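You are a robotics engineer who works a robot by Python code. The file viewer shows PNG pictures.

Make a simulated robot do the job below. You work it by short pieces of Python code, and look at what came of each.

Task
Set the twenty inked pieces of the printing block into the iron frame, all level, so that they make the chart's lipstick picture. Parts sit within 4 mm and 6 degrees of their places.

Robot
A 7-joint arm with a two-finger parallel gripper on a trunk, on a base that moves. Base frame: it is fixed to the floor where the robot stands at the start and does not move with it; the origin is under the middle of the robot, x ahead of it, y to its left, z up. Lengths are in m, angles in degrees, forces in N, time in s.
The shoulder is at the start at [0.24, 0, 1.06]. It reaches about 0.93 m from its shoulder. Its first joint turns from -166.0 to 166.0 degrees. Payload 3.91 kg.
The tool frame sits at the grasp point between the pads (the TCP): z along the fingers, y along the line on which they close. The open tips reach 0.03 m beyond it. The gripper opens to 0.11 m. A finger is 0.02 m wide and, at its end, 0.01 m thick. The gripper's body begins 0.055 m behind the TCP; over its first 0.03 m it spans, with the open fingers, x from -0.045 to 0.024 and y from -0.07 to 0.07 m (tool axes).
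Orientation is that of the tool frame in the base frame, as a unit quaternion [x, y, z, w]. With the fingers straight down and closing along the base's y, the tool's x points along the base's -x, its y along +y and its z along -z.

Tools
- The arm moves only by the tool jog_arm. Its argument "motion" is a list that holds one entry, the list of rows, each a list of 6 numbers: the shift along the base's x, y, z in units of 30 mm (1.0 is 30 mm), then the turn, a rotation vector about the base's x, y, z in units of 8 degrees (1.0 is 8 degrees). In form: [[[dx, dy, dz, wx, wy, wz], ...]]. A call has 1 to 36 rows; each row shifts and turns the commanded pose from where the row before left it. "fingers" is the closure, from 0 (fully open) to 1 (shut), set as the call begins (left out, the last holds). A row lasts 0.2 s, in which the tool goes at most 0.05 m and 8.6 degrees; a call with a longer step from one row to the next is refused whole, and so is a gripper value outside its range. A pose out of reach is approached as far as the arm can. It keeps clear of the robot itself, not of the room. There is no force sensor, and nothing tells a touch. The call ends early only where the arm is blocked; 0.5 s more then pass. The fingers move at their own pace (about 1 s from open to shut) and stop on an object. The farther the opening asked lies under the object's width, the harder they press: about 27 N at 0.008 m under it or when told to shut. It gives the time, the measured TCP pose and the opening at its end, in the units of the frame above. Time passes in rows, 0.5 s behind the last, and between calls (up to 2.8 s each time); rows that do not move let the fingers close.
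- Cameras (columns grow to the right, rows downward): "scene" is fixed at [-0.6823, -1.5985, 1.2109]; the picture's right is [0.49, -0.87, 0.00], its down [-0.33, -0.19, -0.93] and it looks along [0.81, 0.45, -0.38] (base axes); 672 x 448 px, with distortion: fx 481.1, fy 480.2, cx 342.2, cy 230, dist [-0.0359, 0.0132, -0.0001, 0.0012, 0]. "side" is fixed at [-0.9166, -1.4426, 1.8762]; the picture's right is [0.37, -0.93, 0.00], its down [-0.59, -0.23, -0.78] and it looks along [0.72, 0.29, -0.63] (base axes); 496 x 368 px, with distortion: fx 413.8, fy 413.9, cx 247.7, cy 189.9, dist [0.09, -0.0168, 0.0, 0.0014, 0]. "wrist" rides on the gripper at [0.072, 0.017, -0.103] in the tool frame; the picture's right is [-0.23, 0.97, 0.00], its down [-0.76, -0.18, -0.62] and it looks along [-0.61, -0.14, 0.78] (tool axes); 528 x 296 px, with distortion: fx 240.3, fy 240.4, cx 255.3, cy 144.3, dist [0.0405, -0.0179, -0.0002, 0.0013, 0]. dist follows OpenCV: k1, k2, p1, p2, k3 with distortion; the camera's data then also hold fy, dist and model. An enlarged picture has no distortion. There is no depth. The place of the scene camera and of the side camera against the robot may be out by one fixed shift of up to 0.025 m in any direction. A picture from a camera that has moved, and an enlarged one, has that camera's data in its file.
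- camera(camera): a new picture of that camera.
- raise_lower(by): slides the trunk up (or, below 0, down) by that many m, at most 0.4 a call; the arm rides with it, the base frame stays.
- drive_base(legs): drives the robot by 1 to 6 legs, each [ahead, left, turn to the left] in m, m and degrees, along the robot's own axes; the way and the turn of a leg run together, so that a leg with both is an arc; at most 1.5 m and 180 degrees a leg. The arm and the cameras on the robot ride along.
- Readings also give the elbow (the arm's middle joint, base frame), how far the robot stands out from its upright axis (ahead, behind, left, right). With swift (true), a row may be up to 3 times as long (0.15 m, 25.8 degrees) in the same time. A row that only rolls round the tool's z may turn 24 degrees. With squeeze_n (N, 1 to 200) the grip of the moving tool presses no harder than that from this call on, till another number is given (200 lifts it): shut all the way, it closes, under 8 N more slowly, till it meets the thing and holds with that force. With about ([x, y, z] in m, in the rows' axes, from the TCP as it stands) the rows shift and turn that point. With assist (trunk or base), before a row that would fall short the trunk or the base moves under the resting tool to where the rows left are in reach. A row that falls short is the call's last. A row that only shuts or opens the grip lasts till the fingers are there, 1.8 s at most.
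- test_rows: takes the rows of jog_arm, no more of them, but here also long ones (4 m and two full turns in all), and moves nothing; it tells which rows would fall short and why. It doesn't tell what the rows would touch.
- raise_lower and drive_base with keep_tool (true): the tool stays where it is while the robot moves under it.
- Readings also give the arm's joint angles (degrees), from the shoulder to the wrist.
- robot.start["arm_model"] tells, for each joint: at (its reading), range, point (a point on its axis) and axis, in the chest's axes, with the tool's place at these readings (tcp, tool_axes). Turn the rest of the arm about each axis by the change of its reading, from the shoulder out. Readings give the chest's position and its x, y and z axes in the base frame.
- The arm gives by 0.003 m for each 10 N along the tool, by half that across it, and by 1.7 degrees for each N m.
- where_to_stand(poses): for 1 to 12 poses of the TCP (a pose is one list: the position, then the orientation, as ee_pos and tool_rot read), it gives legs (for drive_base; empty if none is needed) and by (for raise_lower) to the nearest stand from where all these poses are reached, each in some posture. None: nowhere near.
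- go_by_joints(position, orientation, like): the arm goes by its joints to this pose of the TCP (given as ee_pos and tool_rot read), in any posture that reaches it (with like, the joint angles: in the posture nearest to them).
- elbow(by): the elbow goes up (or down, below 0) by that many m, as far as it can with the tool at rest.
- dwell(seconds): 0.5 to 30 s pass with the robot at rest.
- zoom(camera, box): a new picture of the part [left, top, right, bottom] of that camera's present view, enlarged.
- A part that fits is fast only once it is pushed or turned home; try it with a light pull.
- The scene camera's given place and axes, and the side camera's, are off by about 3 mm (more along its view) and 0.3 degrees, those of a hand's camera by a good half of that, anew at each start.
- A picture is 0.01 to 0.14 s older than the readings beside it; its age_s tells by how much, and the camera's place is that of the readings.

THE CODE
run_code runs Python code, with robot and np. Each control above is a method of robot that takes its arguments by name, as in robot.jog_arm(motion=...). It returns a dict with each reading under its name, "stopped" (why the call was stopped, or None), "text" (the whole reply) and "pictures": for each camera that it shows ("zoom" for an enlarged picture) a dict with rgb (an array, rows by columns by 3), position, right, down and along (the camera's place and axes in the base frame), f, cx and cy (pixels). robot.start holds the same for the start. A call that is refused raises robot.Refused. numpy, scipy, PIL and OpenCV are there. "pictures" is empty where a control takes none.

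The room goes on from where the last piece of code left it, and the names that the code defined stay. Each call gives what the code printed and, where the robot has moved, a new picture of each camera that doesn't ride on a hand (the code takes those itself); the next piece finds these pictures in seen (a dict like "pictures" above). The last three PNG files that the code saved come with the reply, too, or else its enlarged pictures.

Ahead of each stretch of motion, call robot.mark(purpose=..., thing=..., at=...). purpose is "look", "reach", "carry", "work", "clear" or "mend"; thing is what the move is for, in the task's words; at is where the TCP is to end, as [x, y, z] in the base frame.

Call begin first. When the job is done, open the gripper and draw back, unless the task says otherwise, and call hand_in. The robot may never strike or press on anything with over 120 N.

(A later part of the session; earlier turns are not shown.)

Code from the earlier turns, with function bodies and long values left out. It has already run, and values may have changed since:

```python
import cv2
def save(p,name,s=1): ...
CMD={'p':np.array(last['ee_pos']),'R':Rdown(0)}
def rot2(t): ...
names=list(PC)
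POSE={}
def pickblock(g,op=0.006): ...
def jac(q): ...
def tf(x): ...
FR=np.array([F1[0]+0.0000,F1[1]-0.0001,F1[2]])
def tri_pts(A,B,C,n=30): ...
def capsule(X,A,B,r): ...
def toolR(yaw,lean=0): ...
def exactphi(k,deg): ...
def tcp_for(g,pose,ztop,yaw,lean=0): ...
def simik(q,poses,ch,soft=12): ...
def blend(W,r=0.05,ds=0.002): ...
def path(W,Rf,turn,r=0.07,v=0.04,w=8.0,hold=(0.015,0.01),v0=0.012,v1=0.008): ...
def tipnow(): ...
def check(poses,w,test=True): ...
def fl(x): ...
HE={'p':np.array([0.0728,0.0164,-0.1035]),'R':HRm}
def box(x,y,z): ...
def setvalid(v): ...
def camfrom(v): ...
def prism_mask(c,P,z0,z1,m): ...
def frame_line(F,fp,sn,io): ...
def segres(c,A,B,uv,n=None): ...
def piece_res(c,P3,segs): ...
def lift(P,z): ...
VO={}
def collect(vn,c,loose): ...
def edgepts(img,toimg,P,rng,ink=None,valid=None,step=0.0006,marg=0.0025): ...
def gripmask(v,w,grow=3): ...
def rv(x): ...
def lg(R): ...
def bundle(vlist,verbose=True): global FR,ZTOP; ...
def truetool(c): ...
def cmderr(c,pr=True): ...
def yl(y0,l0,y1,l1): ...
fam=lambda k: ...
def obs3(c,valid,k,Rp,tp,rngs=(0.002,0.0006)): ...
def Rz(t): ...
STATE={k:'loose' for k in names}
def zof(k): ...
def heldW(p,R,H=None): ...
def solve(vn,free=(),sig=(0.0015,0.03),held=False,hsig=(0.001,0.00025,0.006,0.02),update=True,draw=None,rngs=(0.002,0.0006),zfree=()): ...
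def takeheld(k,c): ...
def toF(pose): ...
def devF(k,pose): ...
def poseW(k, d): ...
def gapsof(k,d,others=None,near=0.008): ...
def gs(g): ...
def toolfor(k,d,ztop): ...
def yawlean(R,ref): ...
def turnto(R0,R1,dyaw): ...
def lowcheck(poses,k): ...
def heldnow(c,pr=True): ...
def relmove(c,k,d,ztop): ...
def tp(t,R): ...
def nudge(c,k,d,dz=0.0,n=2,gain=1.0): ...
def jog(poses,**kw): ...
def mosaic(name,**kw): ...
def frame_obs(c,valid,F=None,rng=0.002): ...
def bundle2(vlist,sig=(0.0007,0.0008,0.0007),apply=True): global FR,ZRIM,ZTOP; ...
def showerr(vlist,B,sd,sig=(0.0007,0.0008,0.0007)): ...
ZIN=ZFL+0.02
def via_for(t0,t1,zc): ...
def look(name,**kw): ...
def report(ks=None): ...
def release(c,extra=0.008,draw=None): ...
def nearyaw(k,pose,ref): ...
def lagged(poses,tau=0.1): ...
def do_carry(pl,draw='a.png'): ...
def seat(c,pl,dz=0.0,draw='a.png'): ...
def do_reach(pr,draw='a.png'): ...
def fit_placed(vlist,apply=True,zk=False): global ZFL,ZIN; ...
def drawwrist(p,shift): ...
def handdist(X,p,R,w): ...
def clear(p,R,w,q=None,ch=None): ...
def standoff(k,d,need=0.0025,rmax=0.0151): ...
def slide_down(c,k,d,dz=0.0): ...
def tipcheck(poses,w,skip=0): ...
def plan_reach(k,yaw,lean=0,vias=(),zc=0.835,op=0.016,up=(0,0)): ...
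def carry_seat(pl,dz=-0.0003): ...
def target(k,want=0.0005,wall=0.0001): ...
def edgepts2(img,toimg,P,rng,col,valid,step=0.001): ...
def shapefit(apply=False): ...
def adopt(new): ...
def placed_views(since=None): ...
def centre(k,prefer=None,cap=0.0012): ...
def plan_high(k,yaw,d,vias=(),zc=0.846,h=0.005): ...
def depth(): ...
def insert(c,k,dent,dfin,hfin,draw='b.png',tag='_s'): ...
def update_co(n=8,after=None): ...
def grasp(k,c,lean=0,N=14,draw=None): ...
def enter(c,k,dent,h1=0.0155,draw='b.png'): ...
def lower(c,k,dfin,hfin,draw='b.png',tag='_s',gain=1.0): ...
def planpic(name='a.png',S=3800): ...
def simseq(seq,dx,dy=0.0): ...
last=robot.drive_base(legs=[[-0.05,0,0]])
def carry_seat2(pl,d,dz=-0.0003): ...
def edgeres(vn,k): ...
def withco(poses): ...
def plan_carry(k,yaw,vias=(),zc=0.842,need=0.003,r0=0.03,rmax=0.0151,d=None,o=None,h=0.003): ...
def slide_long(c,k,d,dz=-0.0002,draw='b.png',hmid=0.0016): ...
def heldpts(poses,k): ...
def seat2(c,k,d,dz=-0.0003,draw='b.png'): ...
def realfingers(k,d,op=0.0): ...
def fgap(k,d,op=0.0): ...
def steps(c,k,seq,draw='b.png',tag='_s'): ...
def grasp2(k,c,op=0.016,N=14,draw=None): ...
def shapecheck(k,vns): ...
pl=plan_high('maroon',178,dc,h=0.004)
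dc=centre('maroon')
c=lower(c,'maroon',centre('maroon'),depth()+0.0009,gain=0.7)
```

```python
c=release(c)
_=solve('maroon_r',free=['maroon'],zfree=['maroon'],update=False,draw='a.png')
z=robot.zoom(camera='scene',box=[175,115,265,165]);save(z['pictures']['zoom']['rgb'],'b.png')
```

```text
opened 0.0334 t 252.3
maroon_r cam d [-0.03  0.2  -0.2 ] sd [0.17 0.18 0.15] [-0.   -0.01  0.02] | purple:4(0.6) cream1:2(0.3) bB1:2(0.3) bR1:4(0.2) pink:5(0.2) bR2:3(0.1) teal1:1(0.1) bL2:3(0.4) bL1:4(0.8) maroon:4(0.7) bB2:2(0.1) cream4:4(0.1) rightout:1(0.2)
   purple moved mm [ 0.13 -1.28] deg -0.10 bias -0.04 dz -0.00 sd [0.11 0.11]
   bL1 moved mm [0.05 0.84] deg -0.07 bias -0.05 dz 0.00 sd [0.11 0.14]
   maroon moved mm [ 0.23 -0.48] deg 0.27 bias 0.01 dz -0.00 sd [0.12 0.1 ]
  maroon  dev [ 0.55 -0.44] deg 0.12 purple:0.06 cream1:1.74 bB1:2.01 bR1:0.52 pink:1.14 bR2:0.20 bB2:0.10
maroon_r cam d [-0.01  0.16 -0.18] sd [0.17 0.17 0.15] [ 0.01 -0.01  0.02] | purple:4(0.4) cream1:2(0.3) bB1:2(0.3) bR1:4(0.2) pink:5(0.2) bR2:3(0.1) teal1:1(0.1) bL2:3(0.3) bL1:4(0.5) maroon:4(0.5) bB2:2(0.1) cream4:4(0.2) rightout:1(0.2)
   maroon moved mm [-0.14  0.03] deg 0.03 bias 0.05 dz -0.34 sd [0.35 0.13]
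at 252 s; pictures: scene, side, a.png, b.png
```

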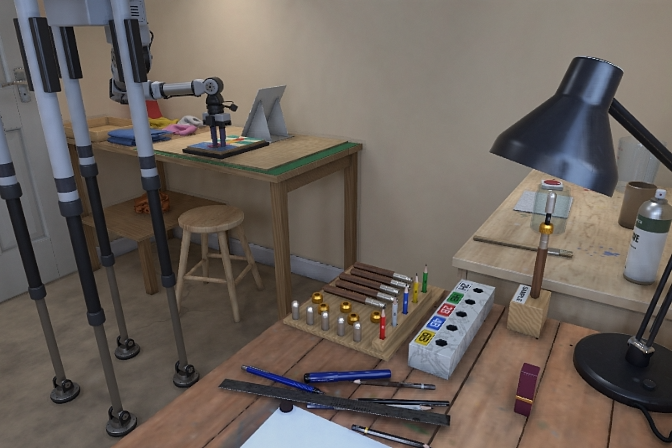

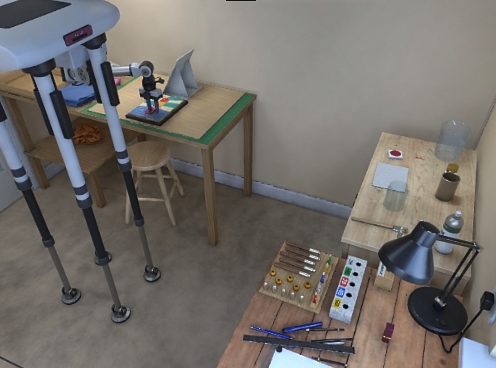

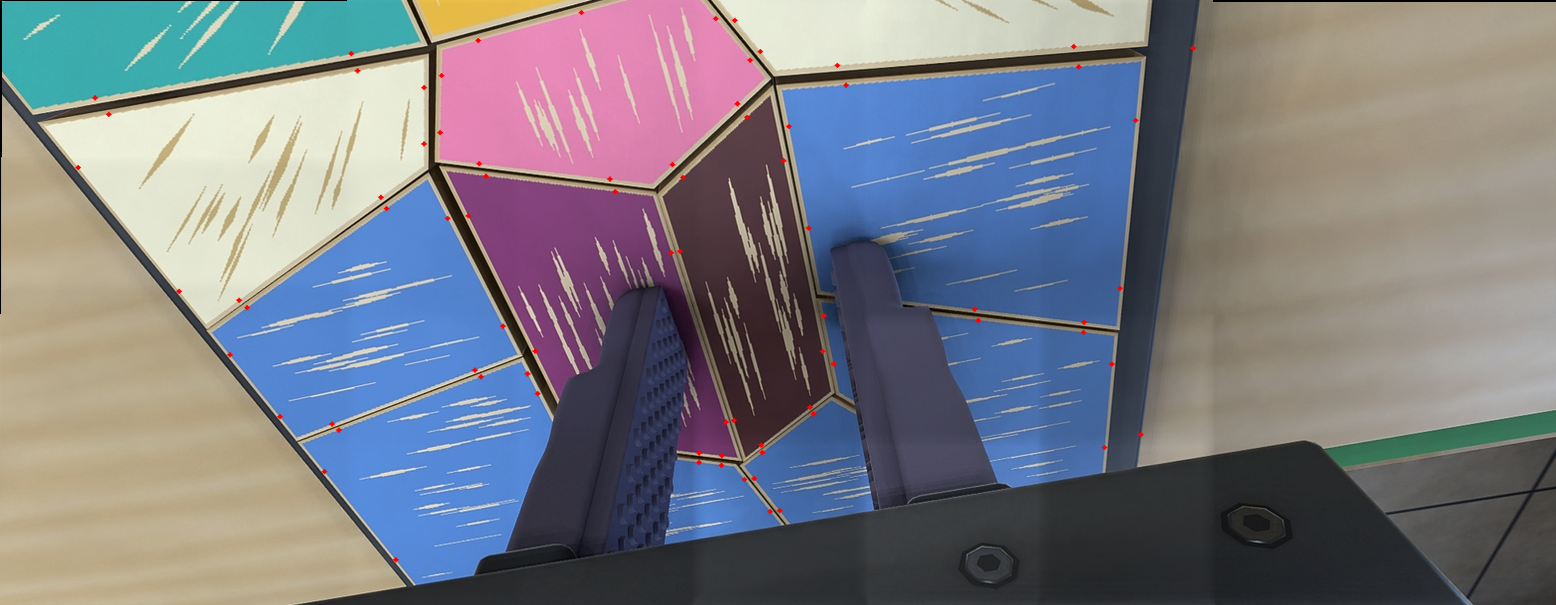

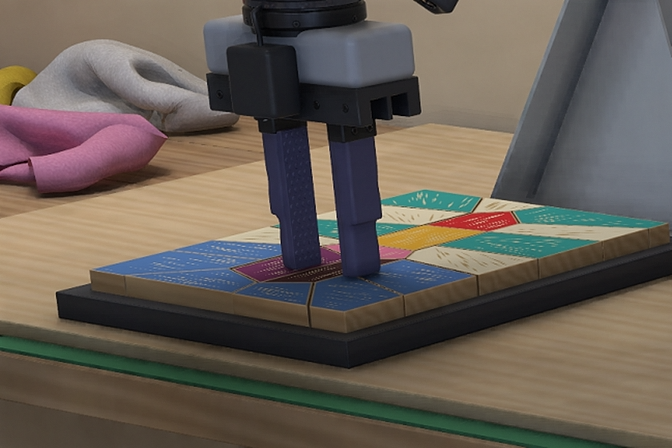

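```python
ks=['purple','maroon','bL1','bR1','pink']
_=solve('maroon_r',free=ks,zfree=ks,update=False)
report(ks)
t0=tipnow();W=[t0,t0+[0,0,0.06],t0+[0.0,0.0,0.15]]
poses=path(W,lambda t:CMD['R'],1,v1=0.012)
cl,ok=check(poses,0.11);print(cl,ok)
```

```text
maroon_r cam d [ 0.01  0.16 -0.18] sd [0.19 0.19 0.16] [ 0.01 -0.01  0.02] | purple:4(0.4) cream1:2(0.3) bB1:2(0.3) bR1:4(0.2) pink:5(0.2) bR2:3(0.1) teal1:1(0.1) bL2:3(0.3) bL1:4(0.3) maroon:4(0.5) bB2:2(0.1) cream4:4(0.2) rightout:1(0.2)
   purple moved mm [-0.01  0.01] deg -0.03 bias -0.02 dz -0.14 sd [0.36 0.28]
   bR1 moved mm [0.1  0.01] deg -0.01 bias 0.02 dz 0.11 sd [0.34 0.17]
   pink moved mm [ 0.06 -0.01] deg -0.01 bias 0.03 dz 0.00 sd [0.18 0.21]
   bL1 moved mm [-0.03  0.2 ] deg -0.06 bias -0.01 dz -0.19 sd [0.3  0.48]
   maroon moved mm [-0.12  0.03] deg 0.03 bias 0.05 dz -0.33 sd [0.36 0.14]
  purple  dev [0.98 0.2 ] deg -0.12 bB1:1.15 pink:0.52 bL2:2.18 bL1:2.12 maroon:0.06 bB2:0.65 cream4:1.82
  maroon  dev [ 0.55 -0.44] deg 0.12 purple:0.06 cream1:1.74 bB1:2.01 bR1:0.52 pink:1.14 bR2:0.20 bB2:0.10
  bL1     dev [-0.59 -0.52] deg 0.20 L:0.28 purple:2.12 pink:1.92 bL2:0.22 cream4:0.21
  bR1     dev [ 0.45 -0.53] deg 0.09 R:0.40 cream1:1.64 pink:1.37 bR2:0.74 maroon:0.52
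  pink    dev [0.58 0.29] deg -0.07 yellow:0.24 purple:0.52 cream1:0.45 bR1:1.37 teal1:1.48 bL1:1.92 maroon:1.14 cream4:1.08
rows 6 clear 120 mm cam at row 1 end 144 q end [-62.  80.  80. 136.  90. 104. -71.] margins [ 98.  44.  46.  11.  53.  11. 101.] max step 6.0
every row is in reach
0.12045719286004472 True
at 252 s; pictures: scene, side
```

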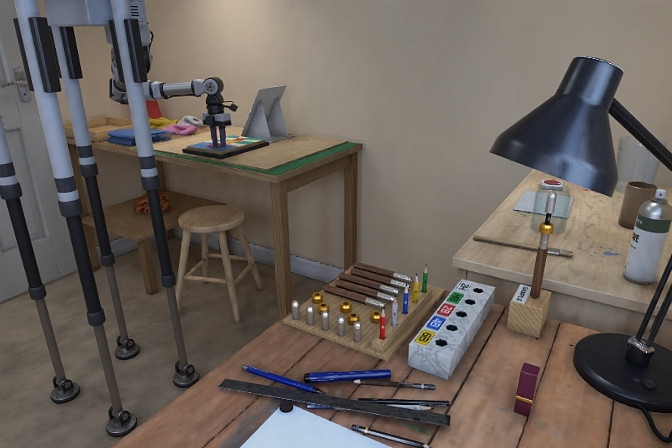

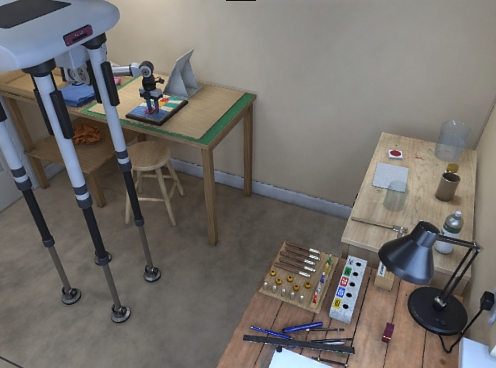

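```python
robot.mark(purpose='clear',thing='the finished printing block',at=fl(poses[-1][0]))
jog(poses,fingers=0.0)
c=look('final_r',draw='a.png')
z=robot.zoom(camera='scene',box=[178,118,278,165]);save(z['pictures']['zoom']['rgb'],'b.png');ZS=z['pictures']['zoom']
z=robot.zoom(camera='side',box=[118,80,198,132]);save(z['pictures']['zoom']['rgb'],'c.png');ZD=z['pictures']['zoom']
print(last['gripper_width'])
report()
```

```text
t 254.0 n 6 p [ 0.7546 -0.2359  0.977 ] err mm [ 0.1 -0.5  0.8] deg [-0.02 -0.02 -0.05] w 0.11 q [-62.9, 85.4, 82.9, 135.7, 88.0, 97.6, -70.6] elb [0.6158, 0.0936, 1.1285] ch [0.3208, -0.2089, 1.1526] None
final_r cam d [ 0.5  -0.34 -0.27] sd [0.3  0.31 0.28] [-0.06 -0.03  0.  ] | purple:4(0.4) bB1:4(0.5) bR1:3(0.2) pink:2(0.1) bR2:5(0.2) bL2:5(0.3) bL1:4(0.3) maroon:4(0.6) bB2:4(0.4) cream4:2(0.1) leftout:1(0.5) bottomout:1(0.3)
0.11
  yellow  dev [-0.04  0.02] deg -0.30 cream1:0.97 cream2:1.17 pink:0.24 cream5:1.24 teal1:0.83 teal2:0.70 cream4:1.19 red:0.36
  purple  dev [0.95 0.12] deg -0.10 bB1:1.09 pink:0.62 bL2:2.16 bL1:2.17 maroon:0.16 bB2:0.65 cream4:1.83
  cream1  dev [0.35 0.61] deg 0.27 R:0.43 yellow:0.97 bR1:1.66 pink:0.45 teal2:0.65 maroon:1.75
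  bB1     dev [-0.75  0.25] deg -0.04 B:1.27 purple:1.09 bL2:0.14 maroon:2.00 bB2:0.57
  cream3  dev [0.4  0.57] deg -0.15 T:0.40 cream5:2.07 teal4:0.70 teal3:1.00 red:1.33
  cream2  dev [0.06 0.66] deg 0.14 R:0.81 yellow:1.17 teal4:0.41 teal2:0.44 red:-0.09
  bR1     dev [ 0.51 -0.57] deg 0.08 R:0.34 cream1:1.66 pink:1.43 bR2:0.66 maroon:0.52
  pink    dev [0.58 0.29] deg -0.07 yellow:0.24 purple:0.62 cream1:0.45 bR1:1.43 teal1:1.48 bL1:1.95 maroon:1.20 cream4:1.08
  bR2     dev [ 0.37 -0.64] deg 0.28 R:0.37 B:0.41 bR1:0.66 maroon:0.19 bB2:1.10
  cream5  dev [-0.61 -0.43] deg 0.09 L:0.27 yellow:1.24 cream3:2.07 teal1:0.39 teal3:1.15 red:1.86
  teal1   dev [-0.47 -0.22] deg 0.15 L:0.41 yellow:0.83 pink:1.48 cream5:0.39 cream4:0.90 red:1.86
  teal4   dev [0.62 0.7 ] deg 0.09 R:0.28 T:0.26 cream3:0.70 cream2:0.41 red:1.02
  teal3   dev [0.04 0.31] deg -0.00 L:0.94 T:0.73 cream3:1.00 cream5:1.15 red:1.60
  bL2     dev [-0.64 -0.19] deg 0.13 L:0.21 B:0.78 purple:2.16 bB1:0.14 bL1:0.23
  teal2   dev [0.32 0.7 ] deg 0.34 R:0.45 yellow:0.70 cream1:0.65 cream2:0.44 red:0.14
  bL1     dev [-0.65 -0.53] deg 0.16 L:0.23 purple:2.17 pink:1.95 bL2:0.23 cream4:0.18
  maroon  dev [ 0.6  -0.45] deg 0.08 purple:0.16 cream1:1.75 bB1:2.00 bR1:0.52 pink:1.20 bR2:0.19 bB2:0.14
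  bB2     dev [-0.5  -0.62] deg 0.05 B:0.40 purple:0.65 bB1:0.57 bR2:1.10 maroon:0.14
  cream4  dev [-0.47 -0.74] deg 0.40 L:0.30 yellow:1.19 purple:1.83 pink:1.08 teal1:0.90 bL1:0.18
  red     dev [ 0.73 -0.09] deg -0.15 yellow:0.36 cream3:1.33 cream2:-0.09 cream5:1.86 teal1:1.86 teal4:1.02 teal3:1.60 teal2:0.14
at 254 s; pictures: scene, side, a.png, b.png, c.png
```

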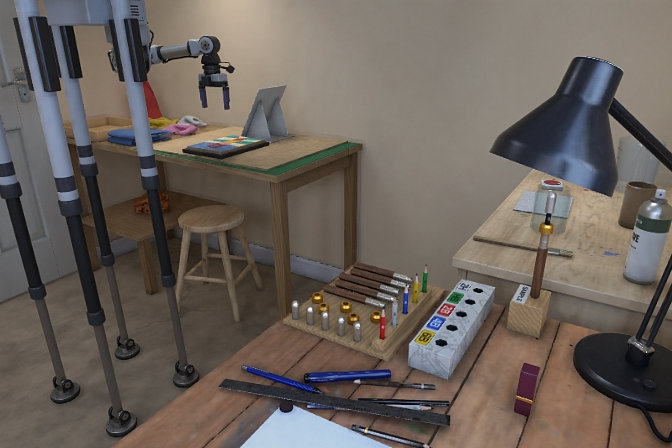

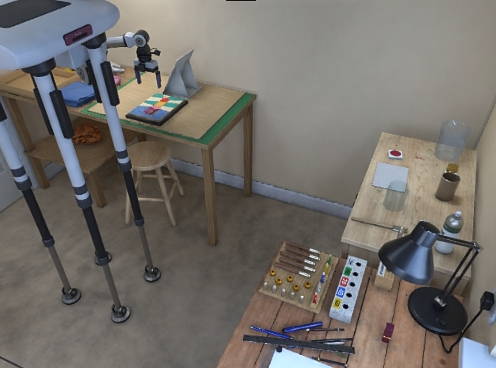

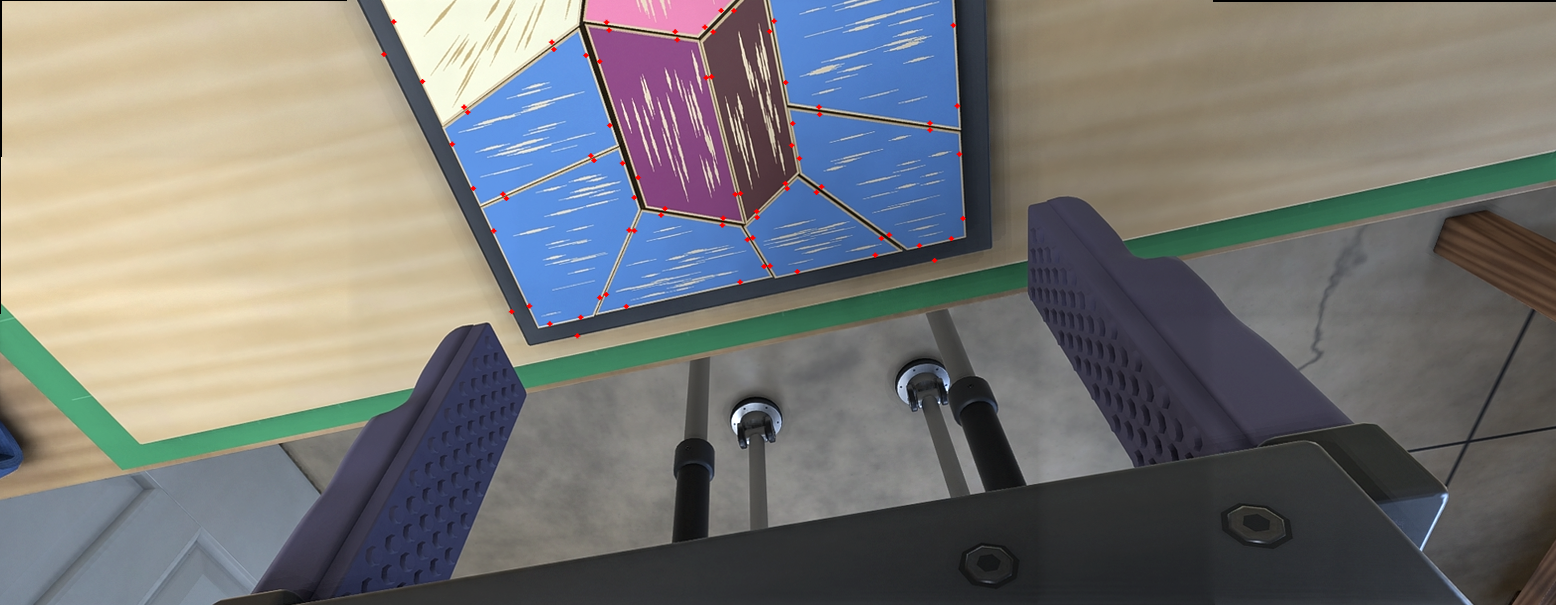

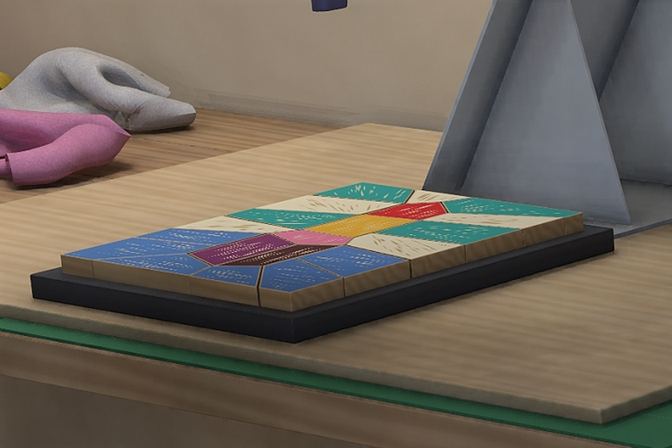

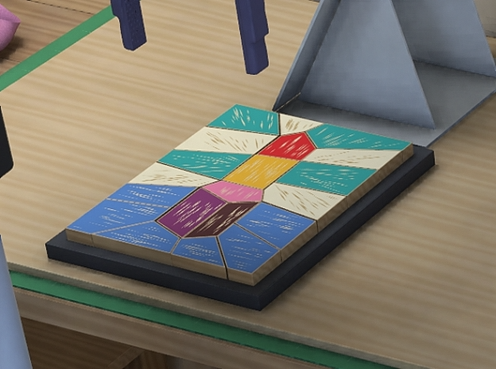

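```python
VO['maroon_r']['state']={k:'placed' for k in names}
ks,K,sd=fit_placed(['maroon_r','final_r'],apply=False,zk=True)
for k,a,s in zip(ks,K,sd): print(f'{k:7s} dz {(a[4]-np.median(K[:,4]))*1e3:5.2f} +- {s[4]*1e3:.2f}')
D=np.array([devF(k,POSE[k]) for k in names]);print('placed',sum(STATE[k]=='placed' for k in names),'max offset mm %.2f'%(np.hypot(D[:,0],D[:,1]).max()*1e3),'max turn deg %.2f'%np.degrees(np.abs(D[:,2]).max()))
def rectified(pic,S=2600):
    a,b=np.meshgrid(np.arange(-0.115,0.115,1/S),np.arange(0.15,-0.15,-1/S));P=np.c_[a.ravel(),b.ravel()]@rot2(FR[2]).T+FR[:2]
    X=np.c_[P,np.full(len(P),ZIN)]-np.array(pic['position']);z=X@np.array(pic['along']);u=pic['cx']+pic['f']*(X@np.array(pic['right']))/z;v=pic['cy']+pic['f']*(X@np.array(pic['down']))/z
    return cv2.remap(pic['rgb'],u.reshape(a.shape).astype(np.float32),v.reshape(a.shape).astype(np.float32),cv2.INTER_CUBIC)
save(rectified(ZD),'a.png')
z=robot.zoom(camera='scene',box=[120,70,370,200]);save(z['pictures']['zoom']['rgb'],'b.png')
```

```text
ZIN 796.24 +- 0.97 rms 0.29
purple  dz -0.32 +- 0.95
cream1  dz -0.07 +- 2.93
bB1     dz  0.23 +- 0.95
bR1     dz  0.09 +- 0.98
pink    dz  0.02 +- 1.01
bR2     dz  0.21 +- 0.96
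teal1   dz  0.05 +- 2.98
bL2     dz -0.02 +- 0.95
bL1     dz -0.07 +- 0.95
maroon  dz -0.07 +- 0.98
bB2     dz  0.13 +- 0.95
cream4  dz -0.04 +- 0.99
placed 20 max offset mm 0.96 max turn deg 0.40
at 254 s; pictures: a.png, b.png
```

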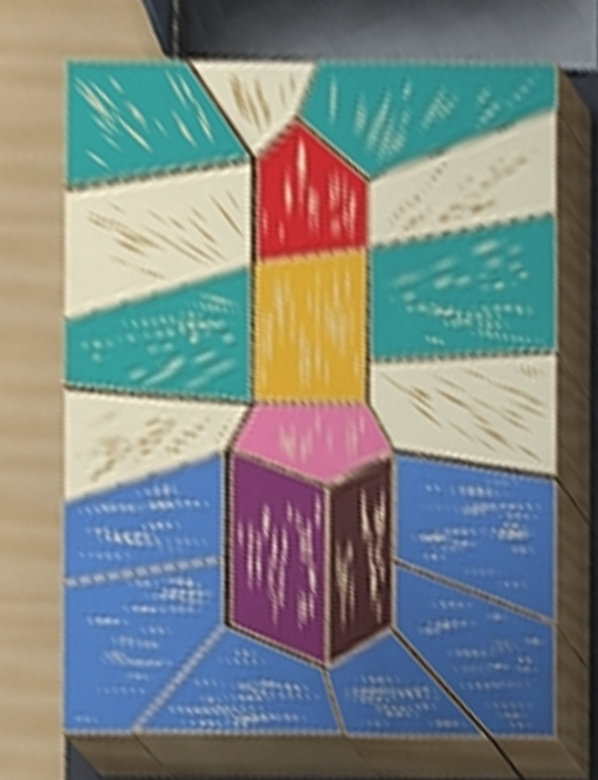

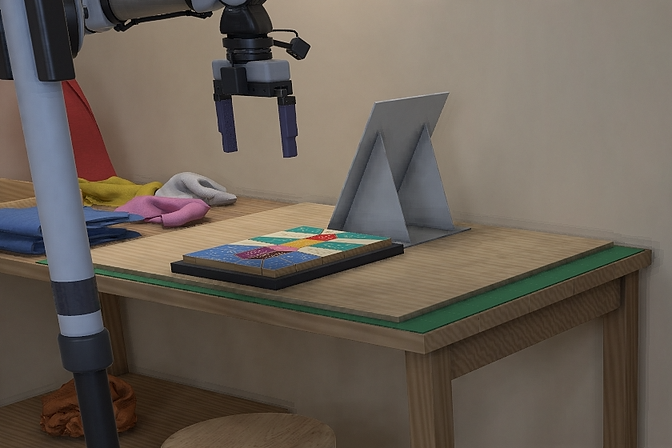

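Request:
hand_in()

```text
Handed in.
```

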